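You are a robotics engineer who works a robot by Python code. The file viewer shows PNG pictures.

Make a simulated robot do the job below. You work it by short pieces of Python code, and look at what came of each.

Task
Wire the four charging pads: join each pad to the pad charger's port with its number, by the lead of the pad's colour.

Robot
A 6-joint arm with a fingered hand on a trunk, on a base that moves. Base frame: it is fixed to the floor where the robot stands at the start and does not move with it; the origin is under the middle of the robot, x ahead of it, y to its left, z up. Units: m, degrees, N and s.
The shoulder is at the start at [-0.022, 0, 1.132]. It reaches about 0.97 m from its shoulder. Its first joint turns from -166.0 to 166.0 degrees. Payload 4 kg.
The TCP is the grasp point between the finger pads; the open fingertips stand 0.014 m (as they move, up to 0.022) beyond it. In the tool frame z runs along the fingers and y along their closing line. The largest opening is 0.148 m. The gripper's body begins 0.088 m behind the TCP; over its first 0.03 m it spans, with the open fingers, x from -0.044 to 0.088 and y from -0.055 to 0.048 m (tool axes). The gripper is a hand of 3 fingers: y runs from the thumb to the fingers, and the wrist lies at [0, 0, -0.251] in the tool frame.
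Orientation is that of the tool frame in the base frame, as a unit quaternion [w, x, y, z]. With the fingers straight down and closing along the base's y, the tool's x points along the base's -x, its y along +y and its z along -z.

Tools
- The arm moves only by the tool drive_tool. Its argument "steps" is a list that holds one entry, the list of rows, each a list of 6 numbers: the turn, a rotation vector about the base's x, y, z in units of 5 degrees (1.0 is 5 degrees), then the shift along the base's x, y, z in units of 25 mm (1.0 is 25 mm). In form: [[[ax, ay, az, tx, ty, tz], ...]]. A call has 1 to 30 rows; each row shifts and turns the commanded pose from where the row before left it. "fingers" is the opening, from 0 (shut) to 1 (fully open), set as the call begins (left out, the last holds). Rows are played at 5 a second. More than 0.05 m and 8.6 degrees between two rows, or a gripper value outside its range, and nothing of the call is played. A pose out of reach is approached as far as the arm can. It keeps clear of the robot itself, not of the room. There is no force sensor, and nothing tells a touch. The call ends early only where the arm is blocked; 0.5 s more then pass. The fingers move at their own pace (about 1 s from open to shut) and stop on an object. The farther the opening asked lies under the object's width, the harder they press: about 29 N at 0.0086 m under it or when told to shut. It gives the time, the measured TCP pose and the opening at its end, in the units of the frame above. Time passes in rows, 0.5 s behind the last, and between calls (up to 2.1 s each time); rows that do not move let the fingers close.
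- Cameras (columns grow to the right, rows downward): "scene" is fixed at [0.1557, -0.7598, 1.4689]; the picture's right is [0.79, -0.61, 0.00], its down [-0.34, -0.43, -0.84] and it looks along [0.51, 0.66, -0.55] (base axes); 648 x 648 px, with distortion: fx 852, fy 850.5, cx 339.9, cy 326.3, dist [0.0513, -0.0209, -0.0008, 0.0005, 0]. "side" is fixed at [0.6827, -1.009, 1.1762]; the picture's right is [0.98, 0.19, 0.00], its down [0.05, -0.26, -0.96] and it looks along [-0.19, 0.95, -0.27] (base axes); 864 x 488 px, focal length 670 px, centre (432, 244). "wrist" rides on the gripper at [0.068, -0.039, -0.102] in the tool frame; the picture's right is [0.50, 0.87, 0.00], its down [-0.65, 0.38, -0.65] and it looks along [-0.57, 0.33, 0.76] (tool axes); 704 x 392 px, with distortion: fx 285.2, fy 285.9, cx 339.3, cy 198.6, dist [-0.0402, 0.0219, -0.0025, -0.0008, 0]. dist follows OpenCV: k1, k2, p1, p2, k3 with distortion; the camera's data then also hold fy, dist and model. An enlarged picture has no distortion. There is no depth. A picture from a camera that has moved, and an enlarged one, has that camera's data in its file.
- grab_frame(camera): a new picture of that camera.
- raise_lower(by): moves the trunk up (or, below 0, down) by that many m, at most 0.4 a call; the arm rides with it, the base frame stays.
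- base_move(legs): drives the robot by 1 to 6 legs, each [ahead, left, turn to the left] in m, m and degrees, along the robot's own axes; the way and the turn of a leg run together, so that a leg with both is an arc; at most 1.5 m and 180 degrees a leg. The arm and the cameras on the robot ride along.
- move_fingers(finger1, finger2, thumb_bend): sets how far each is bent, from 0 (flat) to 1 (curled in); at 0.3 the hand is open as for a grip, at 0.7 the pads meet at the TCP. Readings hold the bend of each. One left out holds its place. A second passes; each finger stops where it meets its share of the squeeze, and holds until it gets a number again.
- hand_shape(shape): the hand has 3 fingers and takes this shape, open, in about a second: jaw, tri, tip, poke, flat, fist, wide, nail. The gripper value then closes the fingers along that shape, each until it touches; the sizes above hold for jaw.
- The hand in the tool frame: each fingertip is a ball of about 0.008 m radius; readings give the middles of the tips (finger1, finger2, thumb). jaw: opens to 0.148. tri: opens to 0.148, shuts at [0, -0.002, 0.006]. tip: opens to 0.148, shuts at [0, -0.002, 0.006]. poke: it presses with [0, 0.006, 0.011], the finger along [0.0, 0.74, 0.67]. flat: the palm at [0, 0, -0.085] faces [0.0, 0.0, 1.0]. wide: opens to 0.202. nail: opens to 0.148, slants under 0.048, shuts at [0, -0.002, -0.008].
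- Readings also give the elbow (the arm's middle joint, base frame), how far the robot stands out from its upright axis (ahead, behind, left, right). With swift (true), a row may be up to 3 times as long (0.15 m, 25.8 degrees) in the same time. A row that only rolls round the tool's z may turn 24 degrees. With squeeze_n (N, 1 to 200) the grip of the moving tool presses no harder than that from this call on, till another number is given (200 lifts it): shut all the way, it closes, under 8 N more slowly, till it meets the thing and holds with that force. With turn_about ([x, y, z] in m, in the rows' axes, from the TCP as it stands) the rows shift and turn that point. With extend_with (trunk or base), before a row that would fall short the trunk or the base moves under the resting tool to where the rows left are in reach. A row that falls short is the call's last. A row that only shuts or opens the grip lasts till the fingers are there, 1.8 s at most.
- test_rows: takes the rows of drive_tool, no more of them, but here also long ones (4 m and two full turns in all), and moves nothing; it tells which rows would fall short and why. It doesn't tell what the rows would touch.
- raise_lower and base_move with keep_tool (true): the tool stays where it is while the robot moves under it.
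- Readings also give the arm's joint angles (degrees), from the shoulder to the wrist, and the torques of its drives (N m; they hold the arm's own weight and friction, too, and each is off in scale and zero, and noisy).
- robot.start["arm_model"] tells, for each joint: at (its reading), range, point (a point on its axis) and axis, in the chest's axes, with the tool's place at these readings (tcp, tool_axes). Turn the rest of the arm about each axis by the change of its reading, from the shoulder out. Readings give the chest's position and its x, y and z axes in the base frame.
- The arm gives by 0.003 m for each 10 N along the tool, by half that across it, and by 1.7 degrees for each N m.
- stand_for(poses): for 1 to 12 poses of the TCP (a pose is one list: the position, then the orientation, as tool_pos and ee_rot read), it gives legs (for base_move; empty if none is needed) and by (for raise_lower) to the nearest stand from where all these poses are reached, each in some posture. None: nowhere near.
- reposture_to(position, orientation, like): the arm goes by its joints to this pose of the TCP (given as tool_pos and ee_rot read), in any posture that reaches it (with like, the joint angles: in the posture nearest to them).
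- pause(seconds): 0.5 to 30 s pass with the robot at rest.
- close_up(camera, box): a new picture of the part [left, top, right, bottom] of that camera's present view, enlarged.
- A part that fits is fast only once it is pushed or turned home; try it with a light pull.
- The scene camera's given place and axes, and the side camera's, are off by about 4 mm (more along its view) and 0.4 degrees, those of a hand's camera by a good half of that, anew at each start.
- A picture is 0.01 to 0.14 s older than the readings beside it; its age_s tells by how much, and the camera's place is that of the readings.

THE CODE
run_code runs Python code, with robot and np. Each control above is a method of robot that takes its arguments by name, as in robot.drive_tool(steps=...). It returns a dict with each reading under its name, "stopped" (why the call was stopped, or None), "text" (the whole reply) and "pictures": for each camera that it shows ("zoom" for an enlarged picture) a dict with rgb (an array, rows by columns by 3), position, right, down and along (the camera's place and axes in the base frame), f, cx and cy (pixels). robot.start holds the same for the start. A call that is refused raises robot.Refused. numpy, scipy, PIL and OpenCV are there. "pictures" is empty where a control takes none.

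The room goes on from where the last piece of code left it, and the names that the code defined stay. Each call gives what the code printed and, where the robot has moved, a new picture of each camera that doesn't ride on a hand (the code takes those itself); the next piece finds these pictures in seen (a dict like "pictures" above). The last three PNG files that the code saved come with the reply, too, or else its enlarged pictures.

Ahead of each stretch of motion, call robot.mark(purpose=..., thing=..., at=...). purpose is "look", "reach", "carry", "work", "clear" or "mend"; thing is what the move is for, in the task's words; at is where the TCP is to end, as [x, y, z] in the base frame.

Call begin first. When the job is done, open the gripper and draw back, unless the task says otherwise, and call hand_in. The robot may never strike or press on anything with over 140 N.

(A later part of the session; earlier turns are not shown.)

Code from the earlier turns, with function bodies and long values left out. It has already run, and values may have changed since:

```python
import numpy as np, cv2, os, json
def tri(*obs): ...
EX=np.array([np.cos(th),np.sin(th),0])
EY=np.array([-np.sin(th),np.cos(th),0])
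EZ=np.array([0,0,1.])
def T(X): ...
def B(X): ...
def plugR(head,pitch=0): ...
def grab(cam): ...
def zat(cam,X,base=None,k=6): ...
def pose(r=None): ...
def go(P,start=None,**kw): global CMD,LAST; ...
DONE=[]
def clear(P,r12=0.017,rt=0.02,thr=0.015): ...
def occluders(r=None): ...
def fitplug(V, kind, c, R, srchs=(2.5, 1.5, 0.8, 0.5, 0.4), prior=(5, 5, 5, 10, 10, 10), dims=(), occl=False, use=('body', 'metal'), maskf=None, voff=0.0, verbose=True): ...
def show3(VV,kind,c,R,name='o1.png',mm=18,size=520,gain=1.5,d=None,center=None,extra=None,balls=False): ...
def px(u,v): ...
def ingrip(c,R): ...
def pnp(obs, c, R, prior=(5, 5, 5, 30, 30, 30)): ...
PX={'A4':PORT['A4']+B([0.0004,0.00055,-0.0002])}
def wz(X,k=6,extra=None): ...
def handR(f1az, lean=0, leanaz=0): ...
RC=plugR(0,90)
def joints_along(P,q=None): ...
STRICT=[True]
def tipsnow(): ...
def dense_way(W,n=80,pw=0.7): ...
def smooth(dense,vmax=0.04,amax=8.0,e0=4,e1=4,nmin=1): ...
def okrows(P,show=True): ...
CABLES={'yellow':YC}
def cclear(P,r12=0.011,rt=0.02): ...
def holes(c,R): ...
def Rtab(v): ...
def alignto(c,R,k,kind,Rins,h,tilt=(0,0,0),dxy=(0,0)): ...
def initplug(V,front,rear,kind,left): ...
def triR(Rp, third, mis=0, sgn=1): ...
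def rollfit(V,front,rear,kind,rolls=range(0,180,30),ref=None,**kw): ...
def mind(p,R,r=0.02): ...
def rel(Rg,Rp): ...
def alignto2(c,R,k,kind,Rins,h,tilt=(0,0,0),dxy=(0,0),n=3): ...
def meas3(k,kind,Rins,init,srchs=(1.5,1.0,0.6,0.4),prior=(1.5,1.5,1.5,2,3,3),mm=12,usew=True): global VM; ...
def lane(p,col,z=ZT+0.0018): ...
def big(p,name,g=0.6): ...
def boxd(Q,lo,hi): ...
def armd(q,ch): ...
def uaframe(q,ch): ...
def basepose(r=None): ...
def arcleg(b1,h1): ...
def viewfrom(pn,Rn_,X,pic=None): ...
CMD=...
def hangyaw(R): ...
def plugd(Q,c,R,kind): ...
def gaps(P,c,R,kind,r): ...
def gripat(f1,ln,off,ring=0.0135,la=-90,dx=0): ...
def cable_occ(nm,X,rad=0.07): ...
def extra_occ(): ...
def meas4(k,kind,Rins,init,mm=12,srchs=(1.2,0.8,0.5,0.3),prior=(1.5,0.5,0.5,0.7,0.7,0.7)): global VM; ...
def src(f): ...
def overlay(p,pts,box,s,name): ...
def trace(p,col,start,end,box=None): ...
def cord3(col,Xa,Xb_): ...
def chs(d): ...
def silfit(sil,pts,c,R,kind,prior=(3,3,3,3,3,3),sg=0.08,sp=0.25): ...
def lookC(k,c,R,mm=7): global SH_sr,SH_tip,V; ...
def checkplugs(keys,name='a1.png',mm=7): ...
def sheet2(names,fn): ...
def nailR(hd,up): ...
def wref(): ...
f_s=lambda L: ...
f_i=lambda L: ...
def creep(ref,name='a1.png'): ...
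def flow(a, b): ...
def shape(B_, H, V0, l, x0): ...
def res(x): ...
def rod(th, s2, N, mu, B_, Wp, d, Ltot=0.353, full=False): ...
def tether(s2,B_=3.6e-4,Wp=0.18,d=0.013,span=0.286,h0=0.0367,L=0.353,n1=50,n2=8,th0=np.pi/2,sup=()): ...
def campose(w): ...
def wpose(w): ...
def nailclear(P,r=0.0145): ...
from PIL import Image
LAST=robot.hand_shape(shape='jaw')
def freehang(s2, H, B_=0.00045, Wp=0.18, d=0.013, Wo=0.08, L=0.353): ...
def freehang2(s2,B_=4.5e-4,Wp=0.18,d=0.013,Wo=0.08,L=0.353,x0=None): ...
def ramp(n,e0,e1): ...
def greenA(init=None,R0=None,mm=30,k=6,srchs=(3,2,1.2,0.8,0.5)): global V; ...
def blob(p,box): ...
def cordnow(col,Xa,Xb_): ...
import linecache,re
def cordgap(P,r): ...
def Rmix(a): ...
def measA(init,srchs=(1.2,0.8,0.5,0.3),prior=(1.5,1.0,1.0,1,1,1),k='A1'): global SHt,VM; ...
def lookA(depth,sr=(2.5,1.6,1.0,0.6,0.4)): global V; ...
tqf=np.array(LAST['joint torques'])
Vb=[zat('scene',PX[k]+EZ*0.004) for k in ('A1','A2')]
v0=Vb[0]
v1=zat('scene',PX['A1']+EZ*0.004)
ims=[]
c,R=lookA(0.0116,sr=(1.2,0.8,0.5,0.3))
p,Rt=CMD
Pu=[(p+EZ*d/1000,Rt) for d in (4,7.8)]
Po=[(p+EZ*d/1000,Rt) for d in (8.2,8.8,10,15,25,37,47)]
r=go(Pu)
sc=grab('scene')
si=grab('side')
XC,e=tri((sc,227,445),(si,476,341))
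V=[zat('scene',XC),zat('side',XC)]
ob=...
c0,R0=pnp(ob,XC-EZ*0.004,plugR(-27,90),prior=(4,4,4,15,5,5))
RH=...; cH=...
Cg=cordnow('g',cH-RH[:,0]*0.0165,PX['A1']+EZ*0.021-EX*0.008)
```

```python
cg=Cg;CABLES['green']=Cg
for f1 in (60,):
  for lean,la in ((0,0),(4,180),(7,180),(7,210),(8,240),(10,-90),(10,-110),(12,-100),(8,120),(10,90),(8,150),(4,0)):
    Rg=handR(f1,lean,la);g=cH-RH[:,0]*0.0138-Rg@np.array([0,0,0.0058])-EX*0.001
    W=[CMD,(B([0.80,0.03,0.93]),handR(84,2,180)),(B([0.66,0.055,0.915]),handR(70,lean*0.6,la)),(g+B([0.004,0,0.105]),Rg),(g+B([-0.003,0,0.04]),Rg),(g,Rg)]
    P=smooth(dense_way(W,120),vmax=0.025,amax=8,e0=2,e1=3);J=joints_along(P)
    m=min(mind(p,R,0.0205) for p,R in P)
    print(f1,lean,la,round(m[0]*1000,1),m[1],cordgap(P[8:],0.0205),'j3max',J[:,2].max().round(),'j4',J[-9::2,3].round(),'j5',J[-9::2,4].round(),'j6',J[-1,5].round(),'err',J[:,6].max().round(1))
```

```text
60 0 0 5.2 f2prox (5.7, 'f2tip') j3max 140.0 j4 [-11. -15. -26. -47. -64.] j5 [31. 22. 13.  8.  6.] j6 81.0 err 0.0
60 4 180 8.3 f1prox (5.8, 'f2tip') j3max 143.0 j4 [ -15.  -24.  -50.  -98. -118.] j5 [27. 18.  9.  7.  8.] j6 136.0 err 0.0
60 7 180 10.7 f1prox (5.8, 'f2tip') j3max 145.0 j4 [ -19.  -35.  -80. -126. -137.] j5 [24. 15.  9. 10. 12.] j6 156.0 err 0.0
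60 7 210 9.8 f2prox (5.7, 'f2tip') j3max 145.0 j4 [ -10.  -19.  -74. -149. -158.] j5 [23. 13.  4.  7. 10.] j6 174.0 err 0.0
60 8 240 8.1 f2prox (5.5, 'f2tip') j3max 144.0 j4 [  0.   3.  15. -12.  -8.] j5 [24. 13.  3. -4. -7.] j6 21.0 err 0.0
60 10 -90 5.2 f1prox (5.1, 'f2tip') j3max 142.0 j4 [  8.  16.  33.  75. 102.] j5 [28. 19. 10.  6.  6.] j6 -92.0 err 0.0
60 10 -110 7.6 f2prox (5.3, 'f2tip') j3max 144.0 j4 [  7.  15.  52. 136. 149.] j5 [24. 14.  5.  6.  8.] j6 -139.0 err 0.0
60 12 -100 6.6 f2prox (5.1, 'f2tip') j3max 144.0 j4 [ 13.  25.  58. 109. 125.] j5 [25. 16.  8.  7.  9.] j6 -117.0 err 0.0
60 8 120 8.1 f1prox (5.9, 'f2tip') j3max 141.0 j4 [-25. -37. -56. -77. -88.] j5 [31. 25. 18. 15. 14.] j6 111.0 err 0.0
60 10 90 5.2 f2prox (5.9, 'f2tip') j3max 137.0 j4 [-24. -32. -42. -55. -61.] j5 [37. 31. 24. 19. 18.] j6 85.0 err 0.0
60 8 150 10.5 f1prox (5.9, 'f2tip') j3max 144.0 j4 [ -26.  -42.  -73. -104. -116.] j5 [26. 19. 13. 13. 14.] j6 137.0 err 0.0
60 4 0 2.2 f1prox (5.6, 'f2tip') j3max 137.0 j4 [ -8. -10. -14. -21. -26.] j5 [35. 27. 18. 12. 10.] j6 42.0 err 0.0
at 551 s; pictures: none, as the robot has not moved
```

```python
RgC=handR(60,10,102);gC=cH-RH[:,0]*0.0135-RgC@np.array([0,0,0.0058])-EX*0.001
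hov=gC+B([-0.003,0,0.034])
W=[CMD,(B([0.80,0.03,0.922]),handR(85,2,102)),(B([0.66,0.055,0.91]),handR(70,7,102)),(gC+B([0.006,0,0.105]),handR(61,9.5,102)),(hov,RgC)]
P=smooth(dense_way(W,120),vmax=0.028,amax=8,e0=3,e1=6);okrows(P)
print(min(mind(p,R,0.0205) for p,R in P),mind(gC,RgC,0.0205));cclear(P,0.0205,0.0205);clear(P,0.0205,0.0205,thr=0.02)
print([np.round(T(p),3).tolist() for p,R in P])
robot.mark(purpose='reach',thing='small plug of the green lead',at=[float(x) for x in gC])
go(P)
V=[wz(cH-RH[:,0]*0.008,4),zat('scene',cH),zat('side',cH)]
cH2,RH2,d,VV=fitplug(V,'C',cH,RH,occl=occluders(),srchs=(3,2.5,1.5,1.0,0.6,0.4),prior=(3,3,3,10,6,6),use=('body','metal','sr'),voff=1.5);ingrip(cH2,RH2);print(T(cH2-cH)*1000,hangyaw(RH2))
show3(VV,'C',cH2,RH2,mm=40,size=620,gain=2.0,name='a1.png',balls=True,center=cH2+EZ*0.02)
```

```text
19 joints min [-45.  13.  82. -59.  19. -16.   0.] max [-25.  36. 138.  -6.  53.  83.   0.] step 8.0 every row is in reach
(np.float64(0.01383969003029946), 'f1mid') (np.float64(0.0066782492329733965), 'f1prox')
cords: {'yellow': (np.float64(100.2), 'f2mid', 0), 'red': (np.float64(37.2), 'f1tip', 0), 'blue': (np.float64(41.7), 'f2tip', 0), 'green': (np.float64(5.5), 'f2tip', 18)}
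clear: {'srA1/f2tip': (17.3, 0), 'table/f1mid': (13.8, 18), 'table/f1prox': (14.4, 18), 'table/f2mid': (18.8, 18)}
[[0.836, 0.026, 0.894], [0.827, 0.027, 0.904], [0.811, 0.029, 0.916], [0.786, 0.032, 0.926], [0.76, 0.037, 0.928], [0.734, 0.042, 0.926], [0.708, 0.047, 0.922], [0.682, 0.052, 0.916], [0.656, 0.056, 0.909], [0.63, 0.059, 0.901], [0.606, 0.061, 0.891], [0.582, 0.063, 0.879], [0.562, 0.064, 0.861], [0.551, 0.065, 0.84], [0.548, 0.065, 0.822], [0.547, 0.065, 0.806], [0.548, 0.064, 0.795], [0.548, 0.064, 0.787], [0.548, 0.064, 0.783]]
t 555.0 T [0.5486 0.061  0.782 ] err mm [ 0.5 -3.4 -1.1] deg [0.24 0.04 0.35] w 0.0246 [0.63, 0.64, 0.63] [[0.0173, 0.0105, 0.0059], [-0.0172, 0.0098, 0.0063], [0.0004, -0.0204, 0.006]] [-43.6, 27.3, 0.0, 138.2, -59.3, 18.8, 83.2]
fit [0.5536 0.063  0.7315] fwd [-0.005  0.006 -1.   ] left [0.453 0.892 0.003] n [148, 146, 121] sd [0.23 0.09 0.14 0.25 0.07 0.09] {} voff [-1.27  1.5  -1.16  1.15]
balls in plug frame (fwd,left,up) mm [[-42.1, 15.3, -1.7], [-47.6, -15.3, 13.2], [-43.7, -13.8, -21.5]] tool z in plug [ 0.984 -0.134  0.115] tool x [ 0.172  0.877 -0.448]
[ 1.2564 -0.4488  1.5854] -26.92498198363996
at 555 s; pictures: scene, side, a1.png
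```

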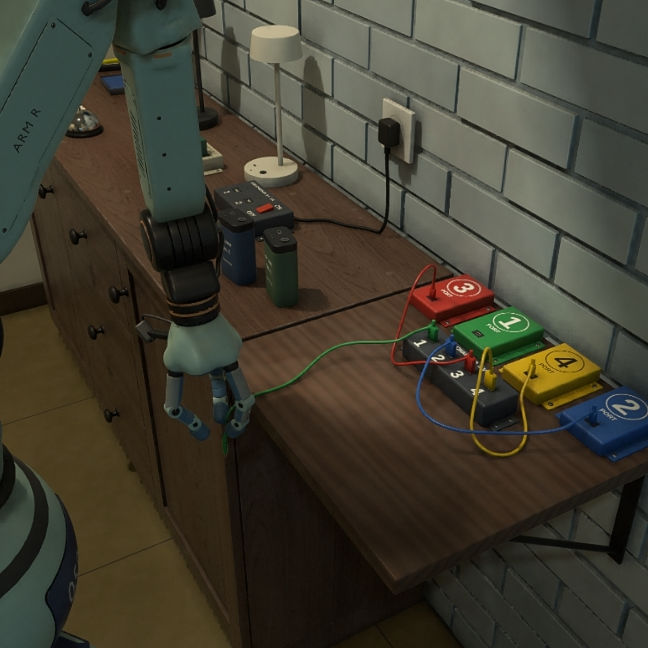

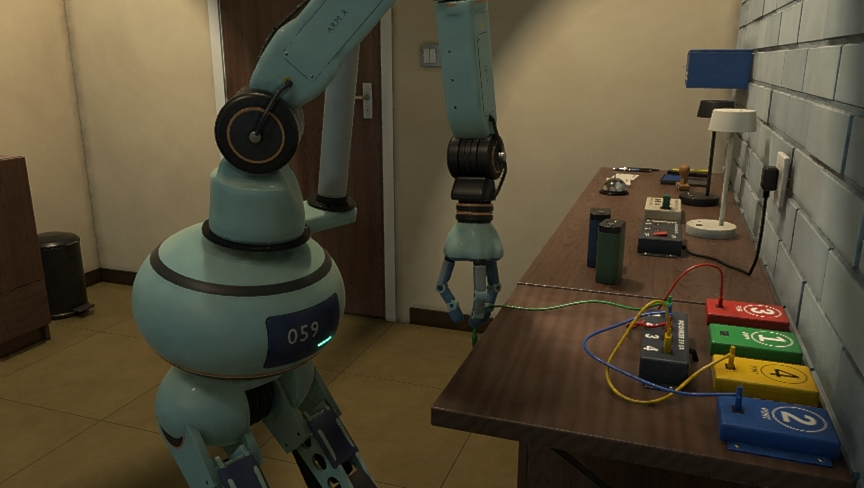

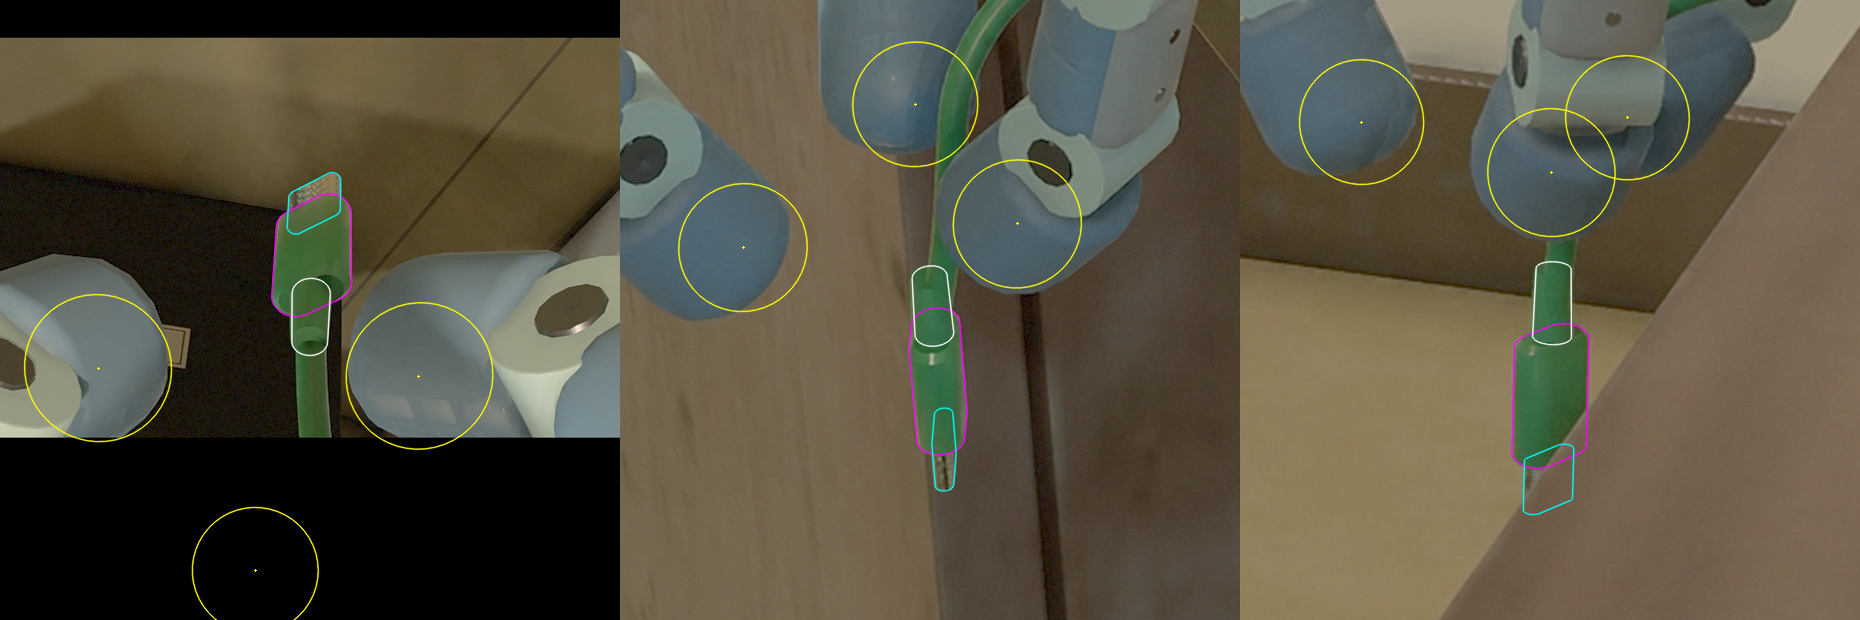

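```python
cH,RH=cH2,RH2
ERR=pose()[0]-CMD[0]
RgC=handR(61,10,102);gC=cH-RH[:,0]*0.0137+RH[:,1]*0.0012-RgC@np.array([0,0,0.0059])-EX*0.0008
P=smooth(dense_way([CMD,(gC+B([-0.002,0.0005,0.016])-ERR,RgC),(gC-ERR,RgC)]),vmax=0.009,amax=6,e0=1,e1=2);okrows(P)
print(mind(gC,RgC,0.0205),gaps([(p+ERR,R) for p,R in P],cH,RH,'C',0.0205))
tqf=np.array(LAST['joint torques'])
r=go(P);print(np.array(r['joint torques'])-tqf)
V=[wz(cH-RH[:,0]*0.008,3.5),zat('scene',cH),zat('side',cH)]
cH3,RH3,d,VV=fitplug(V,'C',cH,RH,occl=occluders(),srchs=(3,2.5,1.5,1.0,0.6,0.4),prior=(3,3,3,10,6,6),use=('body','metal','sr'),voff=1.5);ingrip(cH3,RH3);print(T(cH3-cH)*1000,rel(pose()[1],RH3))
show3(VV,'C',cH3,RH3,mm=30,size=620,gain=2.0,name='a1.png',balls=True,center=cH3+EZ*0.01)
```

```text
6 joints min [-44.  28. 136. -69.  17.  84.   0.] max [-44.  33. 137. -59.  19.  93.   0.] step 3.0 every row is in reach
(np.float64(0.004119848447597782), 'f2prox') {'f1': np.float64(7.6), 'f2': np.float64(6.8), 'th': np.float64(8.7)}
t 556.5 T [0.5536 0.0667 0.7526] err mm [ 0.8 -1.7  0.4] deg [0.18 0.02 0.18] w 0.0246 [0.63, 0.64, 0.63] [[0.0173, 0.0105, 0.0059], [-0.0172, 0.0098, 0.0063], [0.0004, -0.0204, 0.006]] [-43.2, 33.0, 0.0, 136.0, -69.8, 17.2, 92.9]
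[-0.16 -0.4  -0.17  0.13 -0.03 -0.02  0.02]
fit [0.5528 0.0628 0.732 ] fwd [-0.005  0.006 -1.   ] left [0.461 0.887 0.003] n [159, 146, 72] sd [0.16 0.09 0.13 0.29 0.07 0.09] {} voff [-0.45  1.47 -0.28  1.6 ]
balls in plug frame (fwd,left,up) mm [[-12.2, 23.1, 0.5], [-17.8, -7.2, 16.1], [-13.9, -6.4, -18.6]] tool z in plug [ 0.984 -0.134  0.116] tool x [ 0.174  0.866 -0.469]
[-0.8207 -0.1353  0.4447] (np.float64(10.232212375213354), np.float64(-1.396999591968207))
at 556 s; pictures: scene, side, a1.png
```

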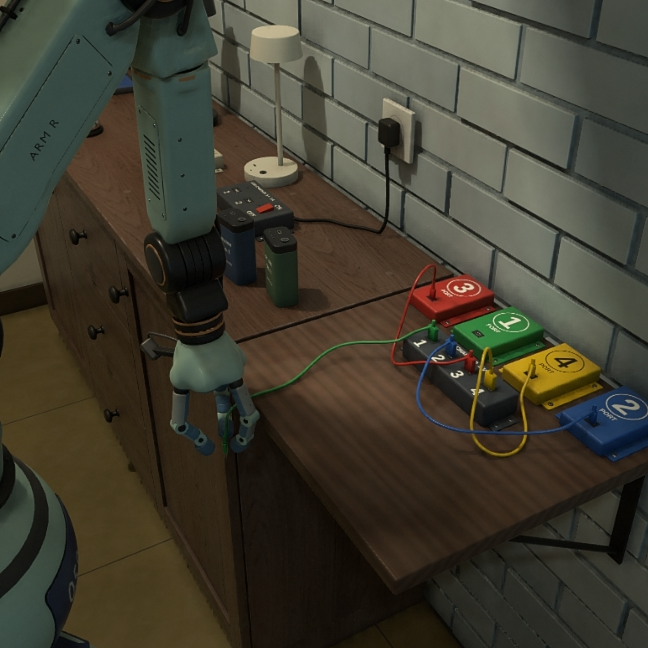

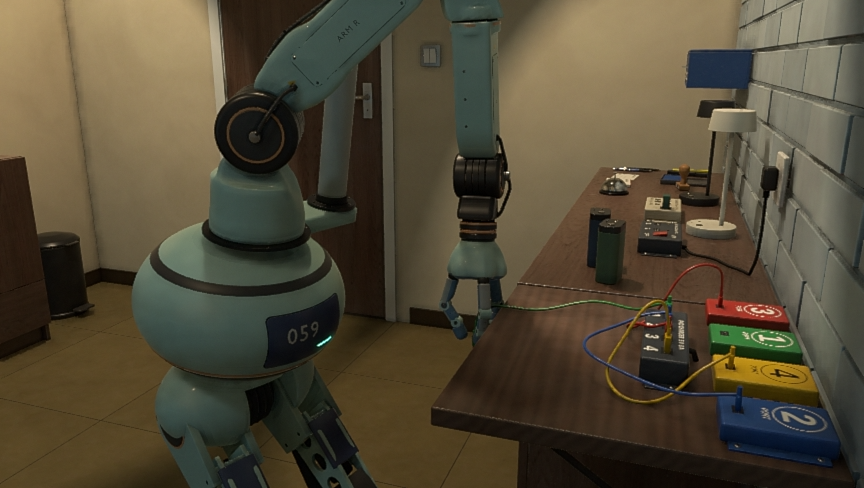

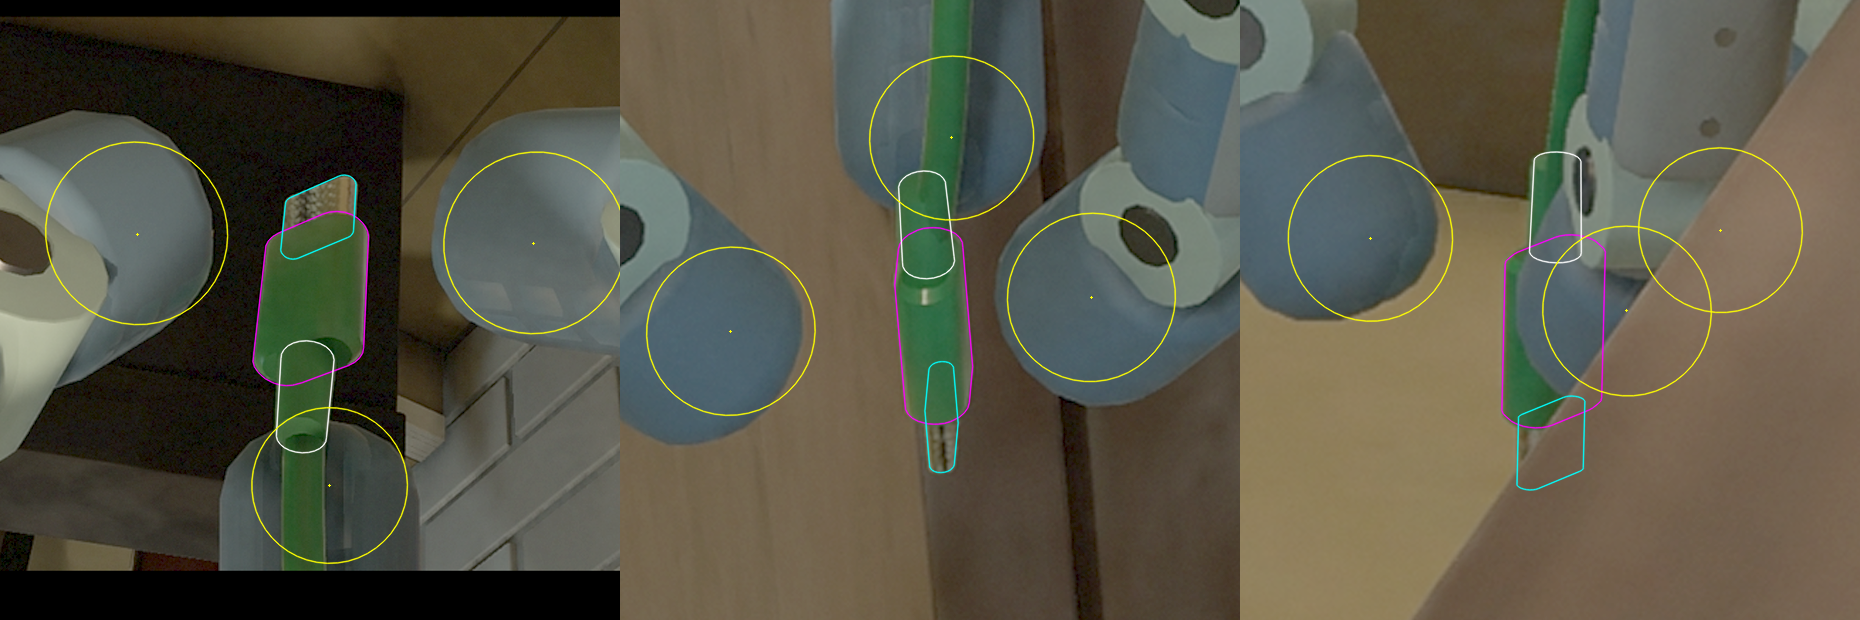

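```python
p1=CMD[0]+CMD[1][:,2]*0.0012-RH3[:,1]*0.0006
r=go([(p1,CMD[1])]*5,fingers=0,squeeze_n=16);print(np.array(r['joint torques'])-tqf)
p,Rt=pose()
l0=Rt@np.array([0.866,0.5,0]);R0=np.stack([Rt[:,2],l0,np.cross(Rt[:,2],l0)],1);c0=p+Rt[:,2]*0.0185-l0*0.003
V=[wz(c0-R0[:,0]*0.012,3.5),zat('scene',c0),zat('side',c0)]
show3(V,None,c0,R0,mm=22,size=640,gain=2.4,name='a2.png',center=c0-R0[:,0]*0.010)
c6,R6,d,VV=fitplug(V,'C',c0,R0,occl=occluders(),srchs=(3,2.0,1.2,0.8,0.5),prior=(3,3,3,4,4,4),use=('body','metal','sr'),voff=1.5);ingrip(c6,R6)
show3(VV,'C',c6,R6,mm=22,size=640,gain=2.4,name='a1.png',center=c0-R0[:,0]*0.010)
```

```text
t 557.9 T [0.5523 0.0657 0.7525] err mm [-0.3 -1.9  1.5] deg [0.18 0.01 0.09] w 0.0012 [0.7, 0.69, 0.7] [[0.0069, 0.0037, 0.0052], [-0.0085, 0.0065, 0.0057], [-0.0004, -0.0063, 0.0065]] [-43.1, 33.3, 0.0, 136.1, -71.0, 17.0, 94.1]
[-0.62 -1.01 -0.17  0.04  0.08  0.01 -0.05]
fit [0.5492 0.0608 0.7342] fwd [-0.048 -0.217 -0.975] left [ 0.487  0.847 -0.212] n [36, 71, 92] sd [0.58 0.2  0.41 0.58 0.15 0.19] {} voff [ 3.34  1.98  2.07 -2.18]
balls in plug frame (fwd,left,up) mm [[-14.5, 10.0, 1.5], [-13.5, -1.8, 11.6], [-12.0, -1.1, -3.4]] tool z in plug [0.995 0.086 0.048] tool x [-0.05   0.863 -0.503]
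at 558 s; pictures: scene, side, a2.png, a1.png
```

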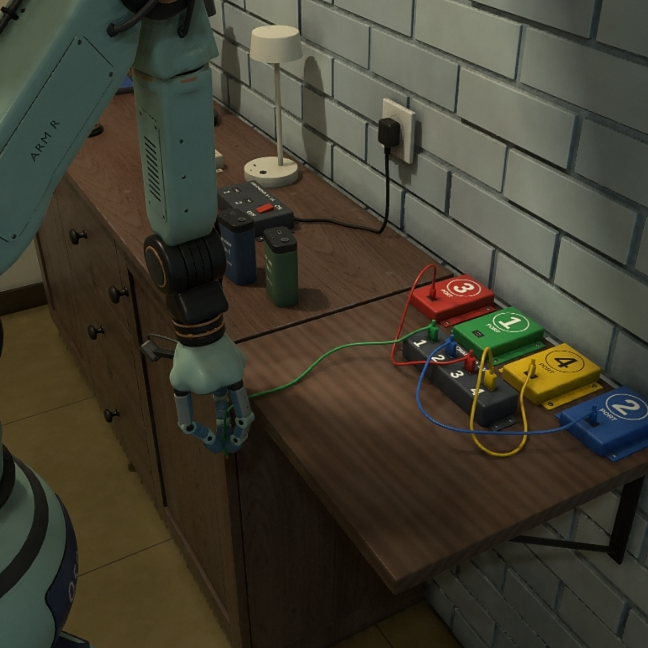

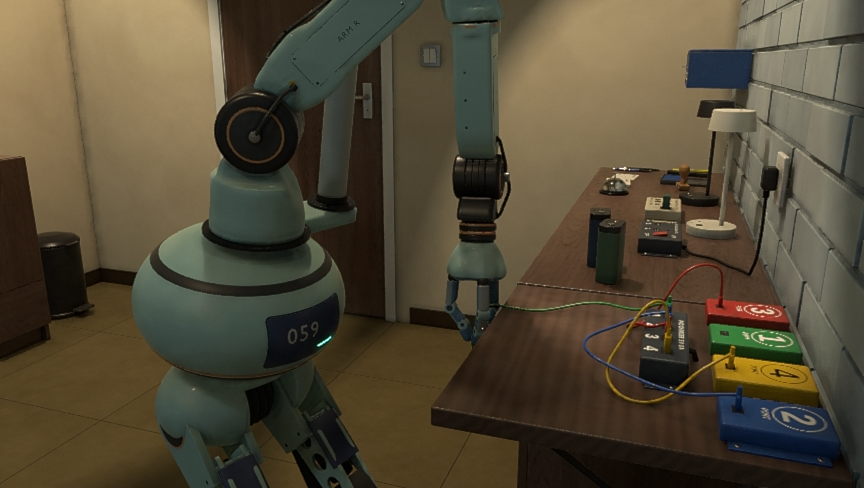

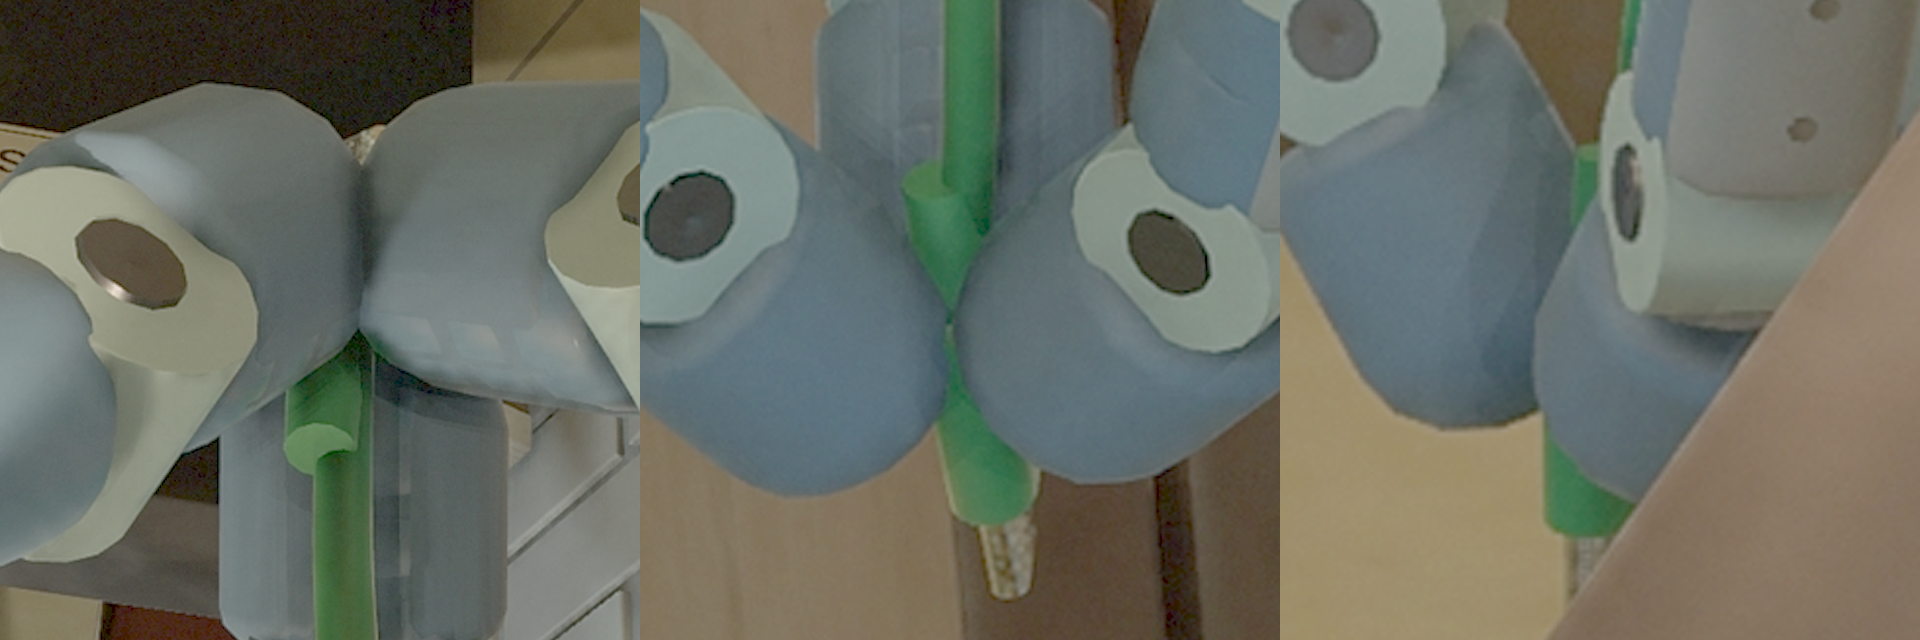

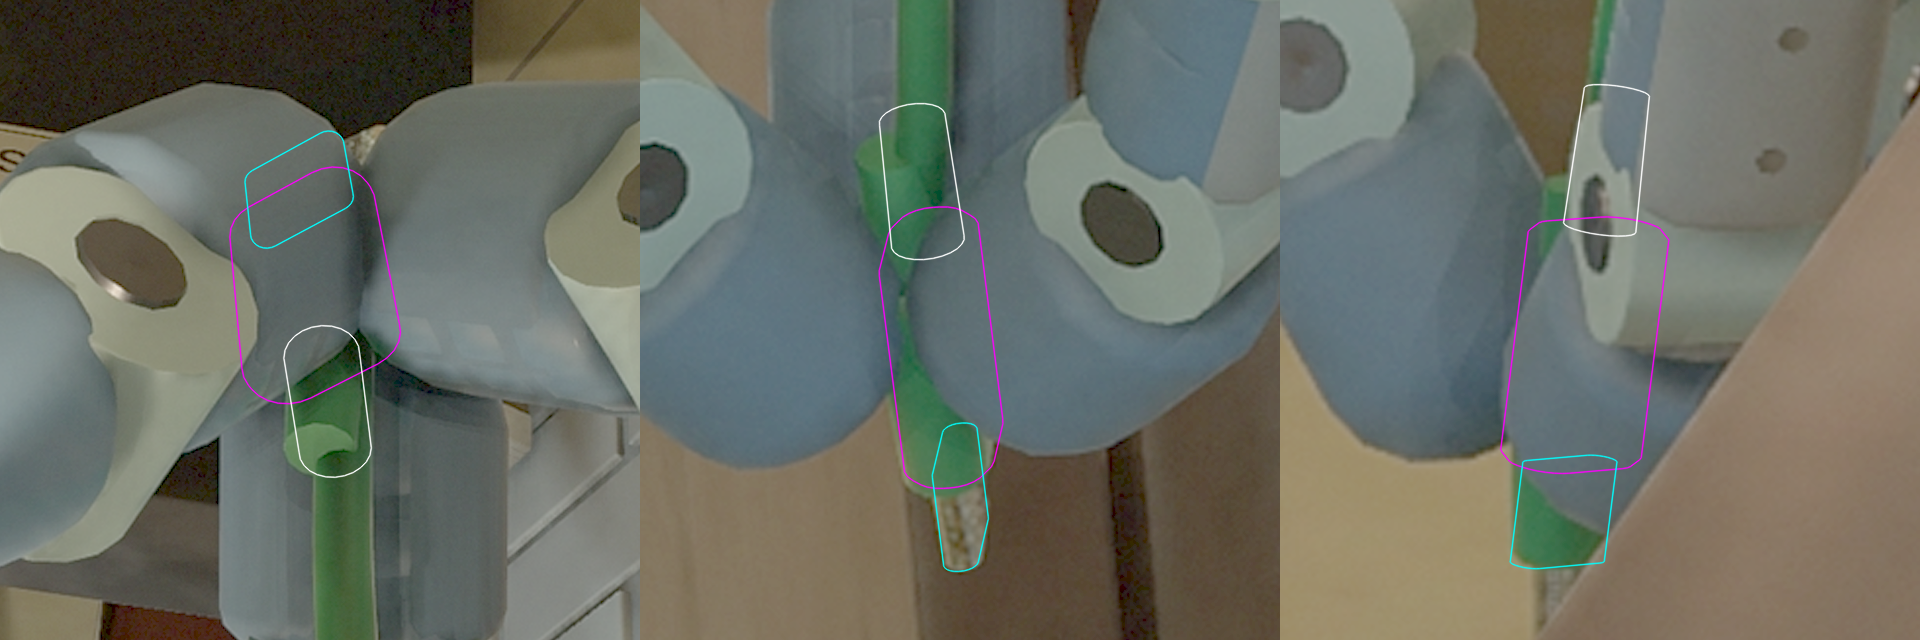

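```python
show3(V,None,c0,R0,mm=22,size=640,gain=2.4,name='a2.png',center=c0-R0[:,0]*0.010)
pts=[((-0.026,0,0),px(321,449)),((-0.026,0,0),px(931,181))]
sil=[('metal',px(*u)) for u in [(1008,599),(982,540),(990,588),(1034,530),(1031,585),(1568,545),(1568,595),(375,127)]]
sil+=[('body',px(*u)) for u in [(988,525),(948,490),(937,430),(1040,490),(1544,430),(1545,510),(1570,536),(1610,533)]]
sil+=[('sr',px(*u)) for u in [(1576,160),(1571,220),(1590,145),(286,420),(905,205)]]
c6,R6=silfit(sil,pts,c0-EZ*0.003,R0,'C',prior=(3,3,3,6,6,6),sg=0.3,sp=0.5);ingrip(c6,R6);print(rel(Rt,R6),(c6-p)@Rt*1000)
show3(V,'C',c6,R6,mm=22,size=640,gain=2.4,name='a1.png',center=c0-R0[:,0]*0.010,balls=True)
print((tipsnow()-p)@Rt*1000)
```

```text
silfit [0.5523 0.0604 0.7307] res [ 0.9  0.9  1.4 -1.   0.3 -0.7 -0.6 -1.5  0.5 -0.  -0.4  0.  -0.8 -0.9  0.3 -0.2 -0.   0.9 -0.1 -0.7  0.6 -0.5 -1.1  0.8 -0.5] sd [0.15 0.23 0.12 2.66 0.52 0.78]
balls in plug frame (fwd,left,up) mm [[-16.6, 10.6, -0.5], [-16.9, -1.3, 9.6], [-15.9, -0.7, -5.5]] tool z in plug [ 0.998 -0.062  0.008] tool x [ 0.058  0.864 -0.5  ]
(np.float64(3.609469210196692), np.float64(0.0403937609344176)) [-1.5874 -0.7736 22.3964]
[[ 7.9465  3.9565  6.3945]
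 [-7.056   5.8504  6.9768]
 [ 0.571  -7.2164  7.2724]]
at 558 s; pictures: scene, side, a2.png, a1.png
```

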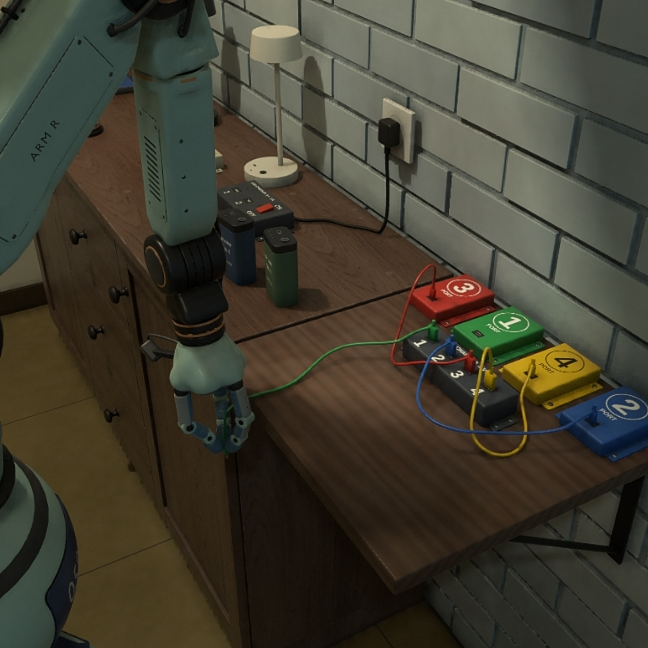

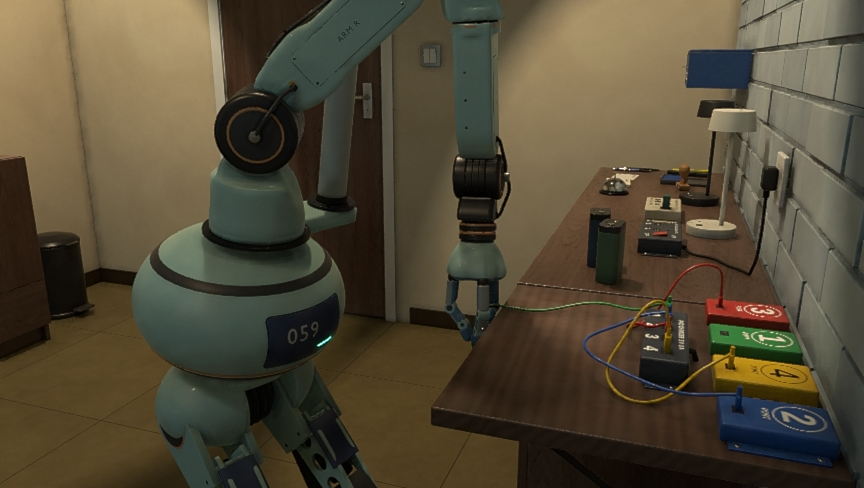

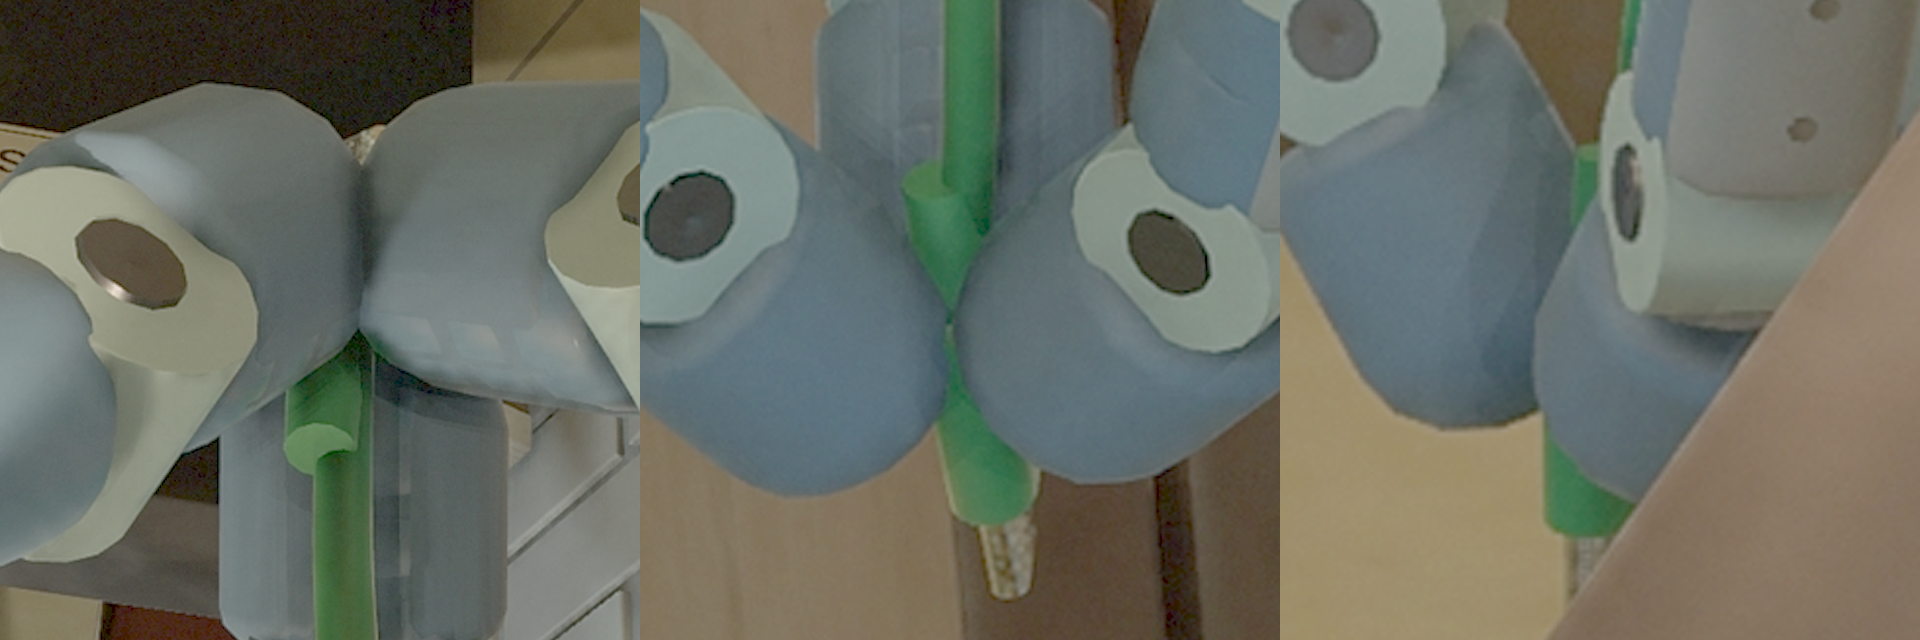

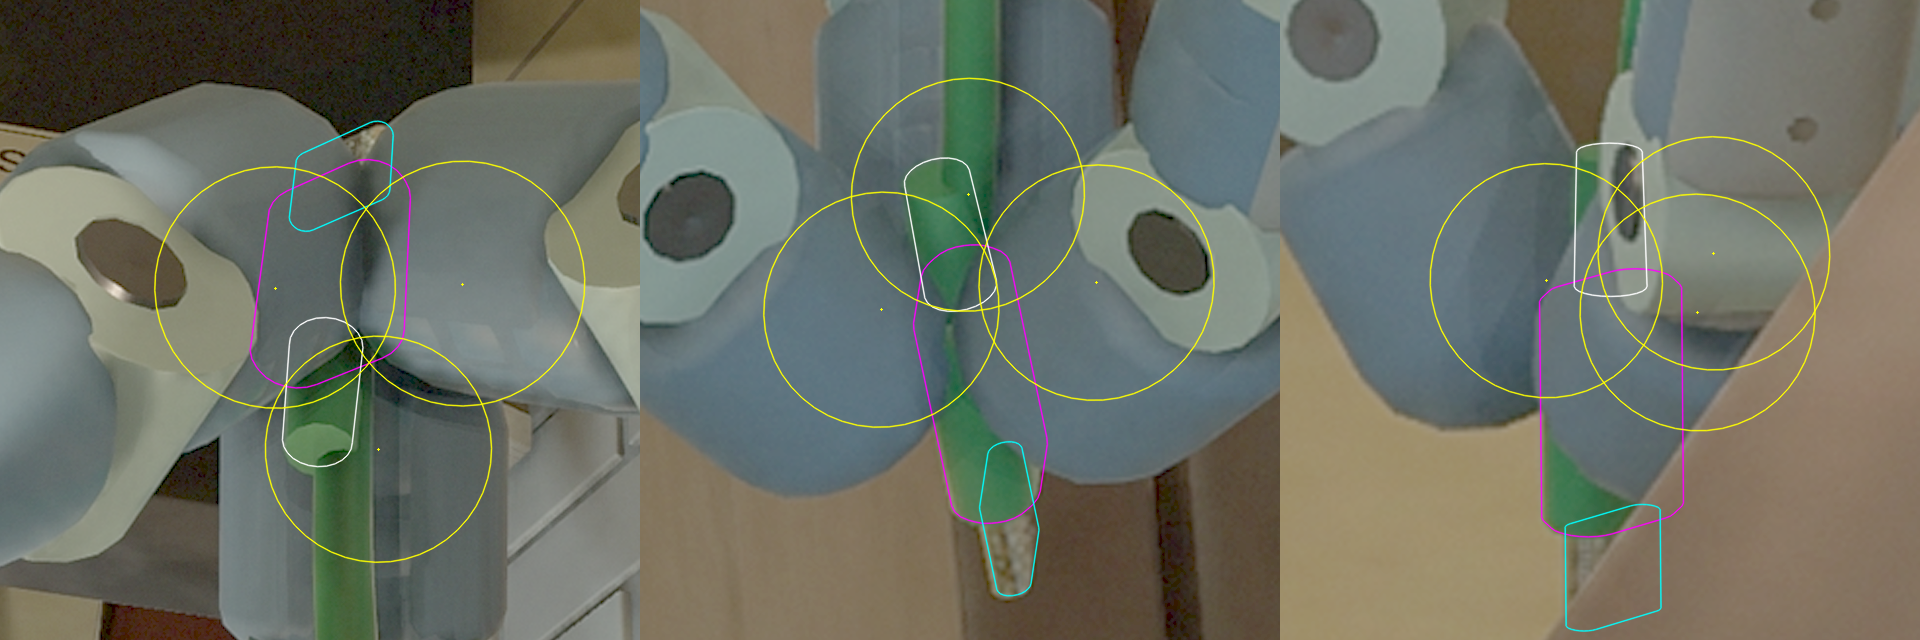

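```python
robot.mark(purpose='mend',thing='small plug of the green lead: grip a little lower',at=[float(x) for x in CMD[0]+CMD[1][:,2]*0.0026])
p0=CMD[0]
r=go([(p0+CMD[1][:,2]*d,CMD[1]) for d in (0,0,0.0013,0.0026)],fingers=0.12);print(np.array(r['joint torques'])-tqf)
V=[wz(cH-RH[:,0]*0.008,3.5),zat('scene',cH),zat('side',cH)]
cH3,RH3,d,VV=fitplug(V,'C',cH,RH,occl=occluders(),srchs=(3,2.5,1.5,1.0,0.6,0.4),prior=(3,3,3,10,6,6),use=('body','metal','sr'),voff=1.5);ingrip(cH3,RH3);print(T(cH3-cH)*1000,rel(pose()[1],RH3))
show3(VV,'C',cH3,RH3,mm=26,size=620,gain=2.2,name='a1.png',balls=True,center=cH3+EZ*0.01)
```

```text
t 559.5 T [0.5521 0.0657 0.7493] err mm [-0.5 -1.5  0.9] deg [0.18 0.02 0.18] w 0.0183 [0.65, 0.65, 0.65] [[0.0138, 0.009, 0.0058], [-0.0148, 0.0083, 0.0063], [-0.0002, -0.0175, 0.006]] [-43.0, 33.7, 0.0, 136.0, -72.0, 16.9, 94.9]
[-0.32 -0.91  0.05  0.11  0.02  0.01 -0.01]
fit [0.5521 0.0643 0.7308] fwd [-0.009  0.01  -1.   ] left [0.396 0.918 0.005] n [158, 147, 40] sd [0.15 0.09 0.12 0.27 0.07 0.1 ] {} voff [-0.01  1.46 -0.25 -1.95]
balls in plug frame (fwd,left,up) mm [[-10.7, 16.7, 2.4], [-15.2, -9.3, 13.4], [-11.9, -6.9, -16.0]] tool z in plug [ 0.983 -0.144  0.112] tool x [ 0.177  0.898 -0.404]
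[-1.5017  1.2863 -0.6858] (np.float64(10.48433723724837), np.float64(-5.562129171440539))
at 560 s; pictures: scene, side, a1.png
```

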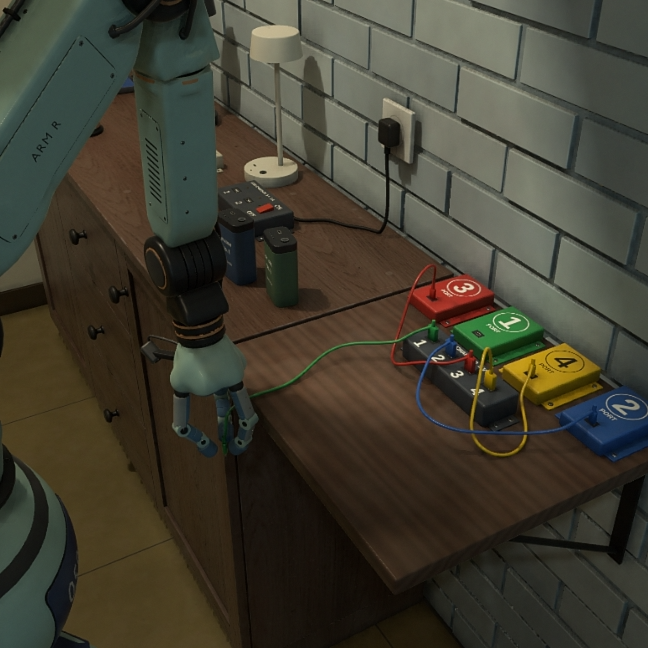

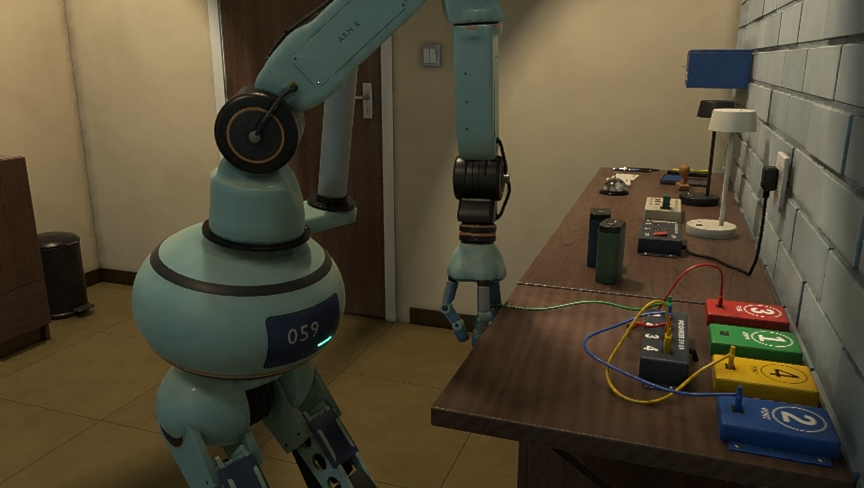

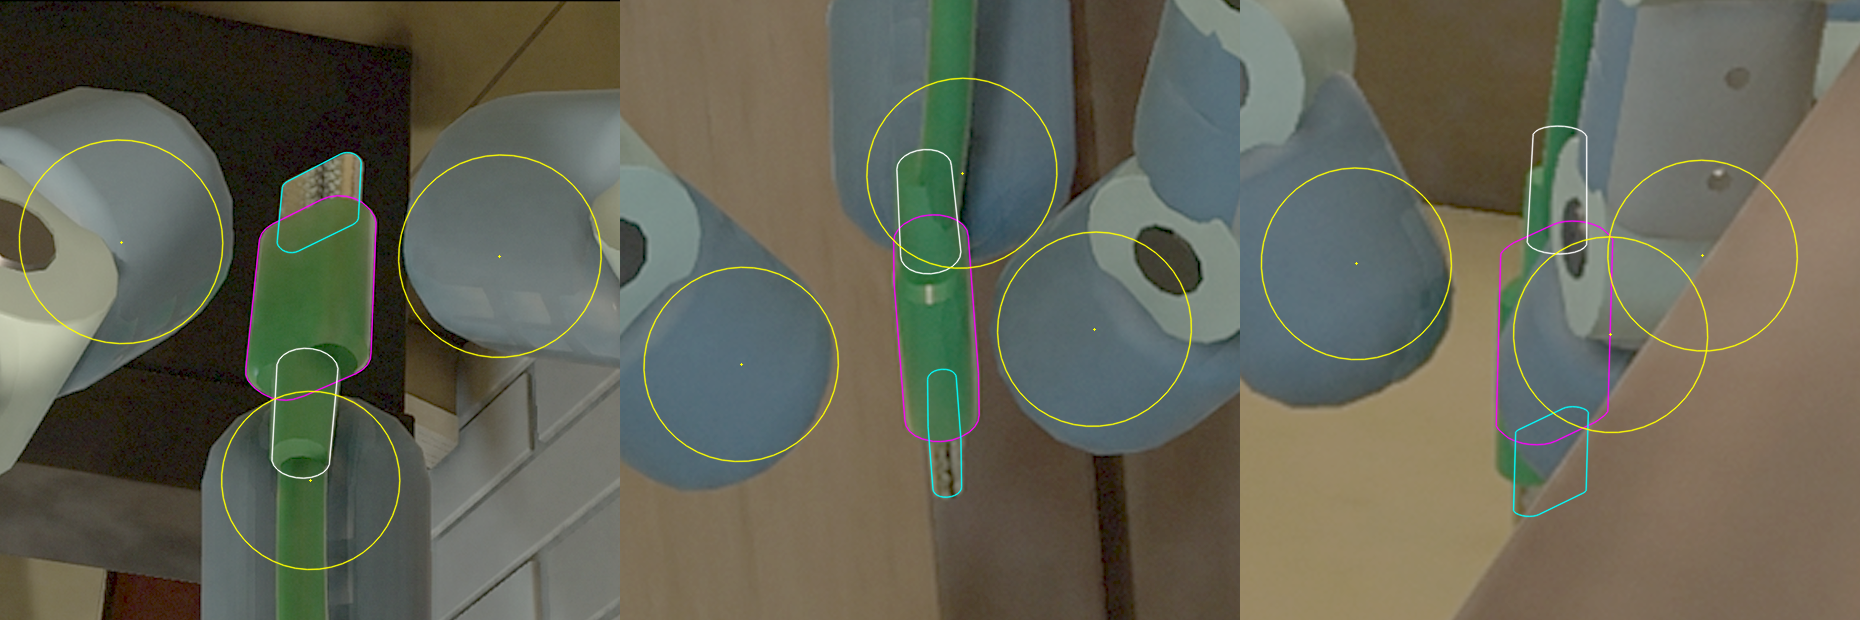

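```python
r=go([CMD]*4,fingers=0,squeeze_n=16);print(np.array(r['joint torques'])-tqf)
p,Rt=pose()
l0=Rt@np.array([0.866,0.5,0]);R0=np.stack([Rt[:,2],l0,np.cross(Rt[:,2],l0)],1);c0=p+Rt[:,2]*0.019-l0*0.0025
V=[wz(c0-R0[:,0]*0.012,3.5),zat('scene',c0),zat('side',c0)]
show3(V,None,c0,R0,mm=22,size=640,gain=2.4,name='a2.png',center=c0-R0[:,0]*0.010)
```

```text
t 560.9 T [0.552  0.0657 0.7495] err mm [-0.6 -1.5  1.1] deg [0.18 0.01 0.09] w 0.0056 [0.71, 0.7, 0.69] [[0.0063, 0.0042, 0.0026], [-0.008, 0.0061, 0.0047], [-0.0007, -0.0074, 0.0048]] [-43.0, 33.6, 0.0, 136.0, -71.9, 16.9, 95.0]
[-0.58 -0.82  0.26  0.19  0.04 -0.01 -0.05]
at 561 s; pictures: scene, side, a2.png
```

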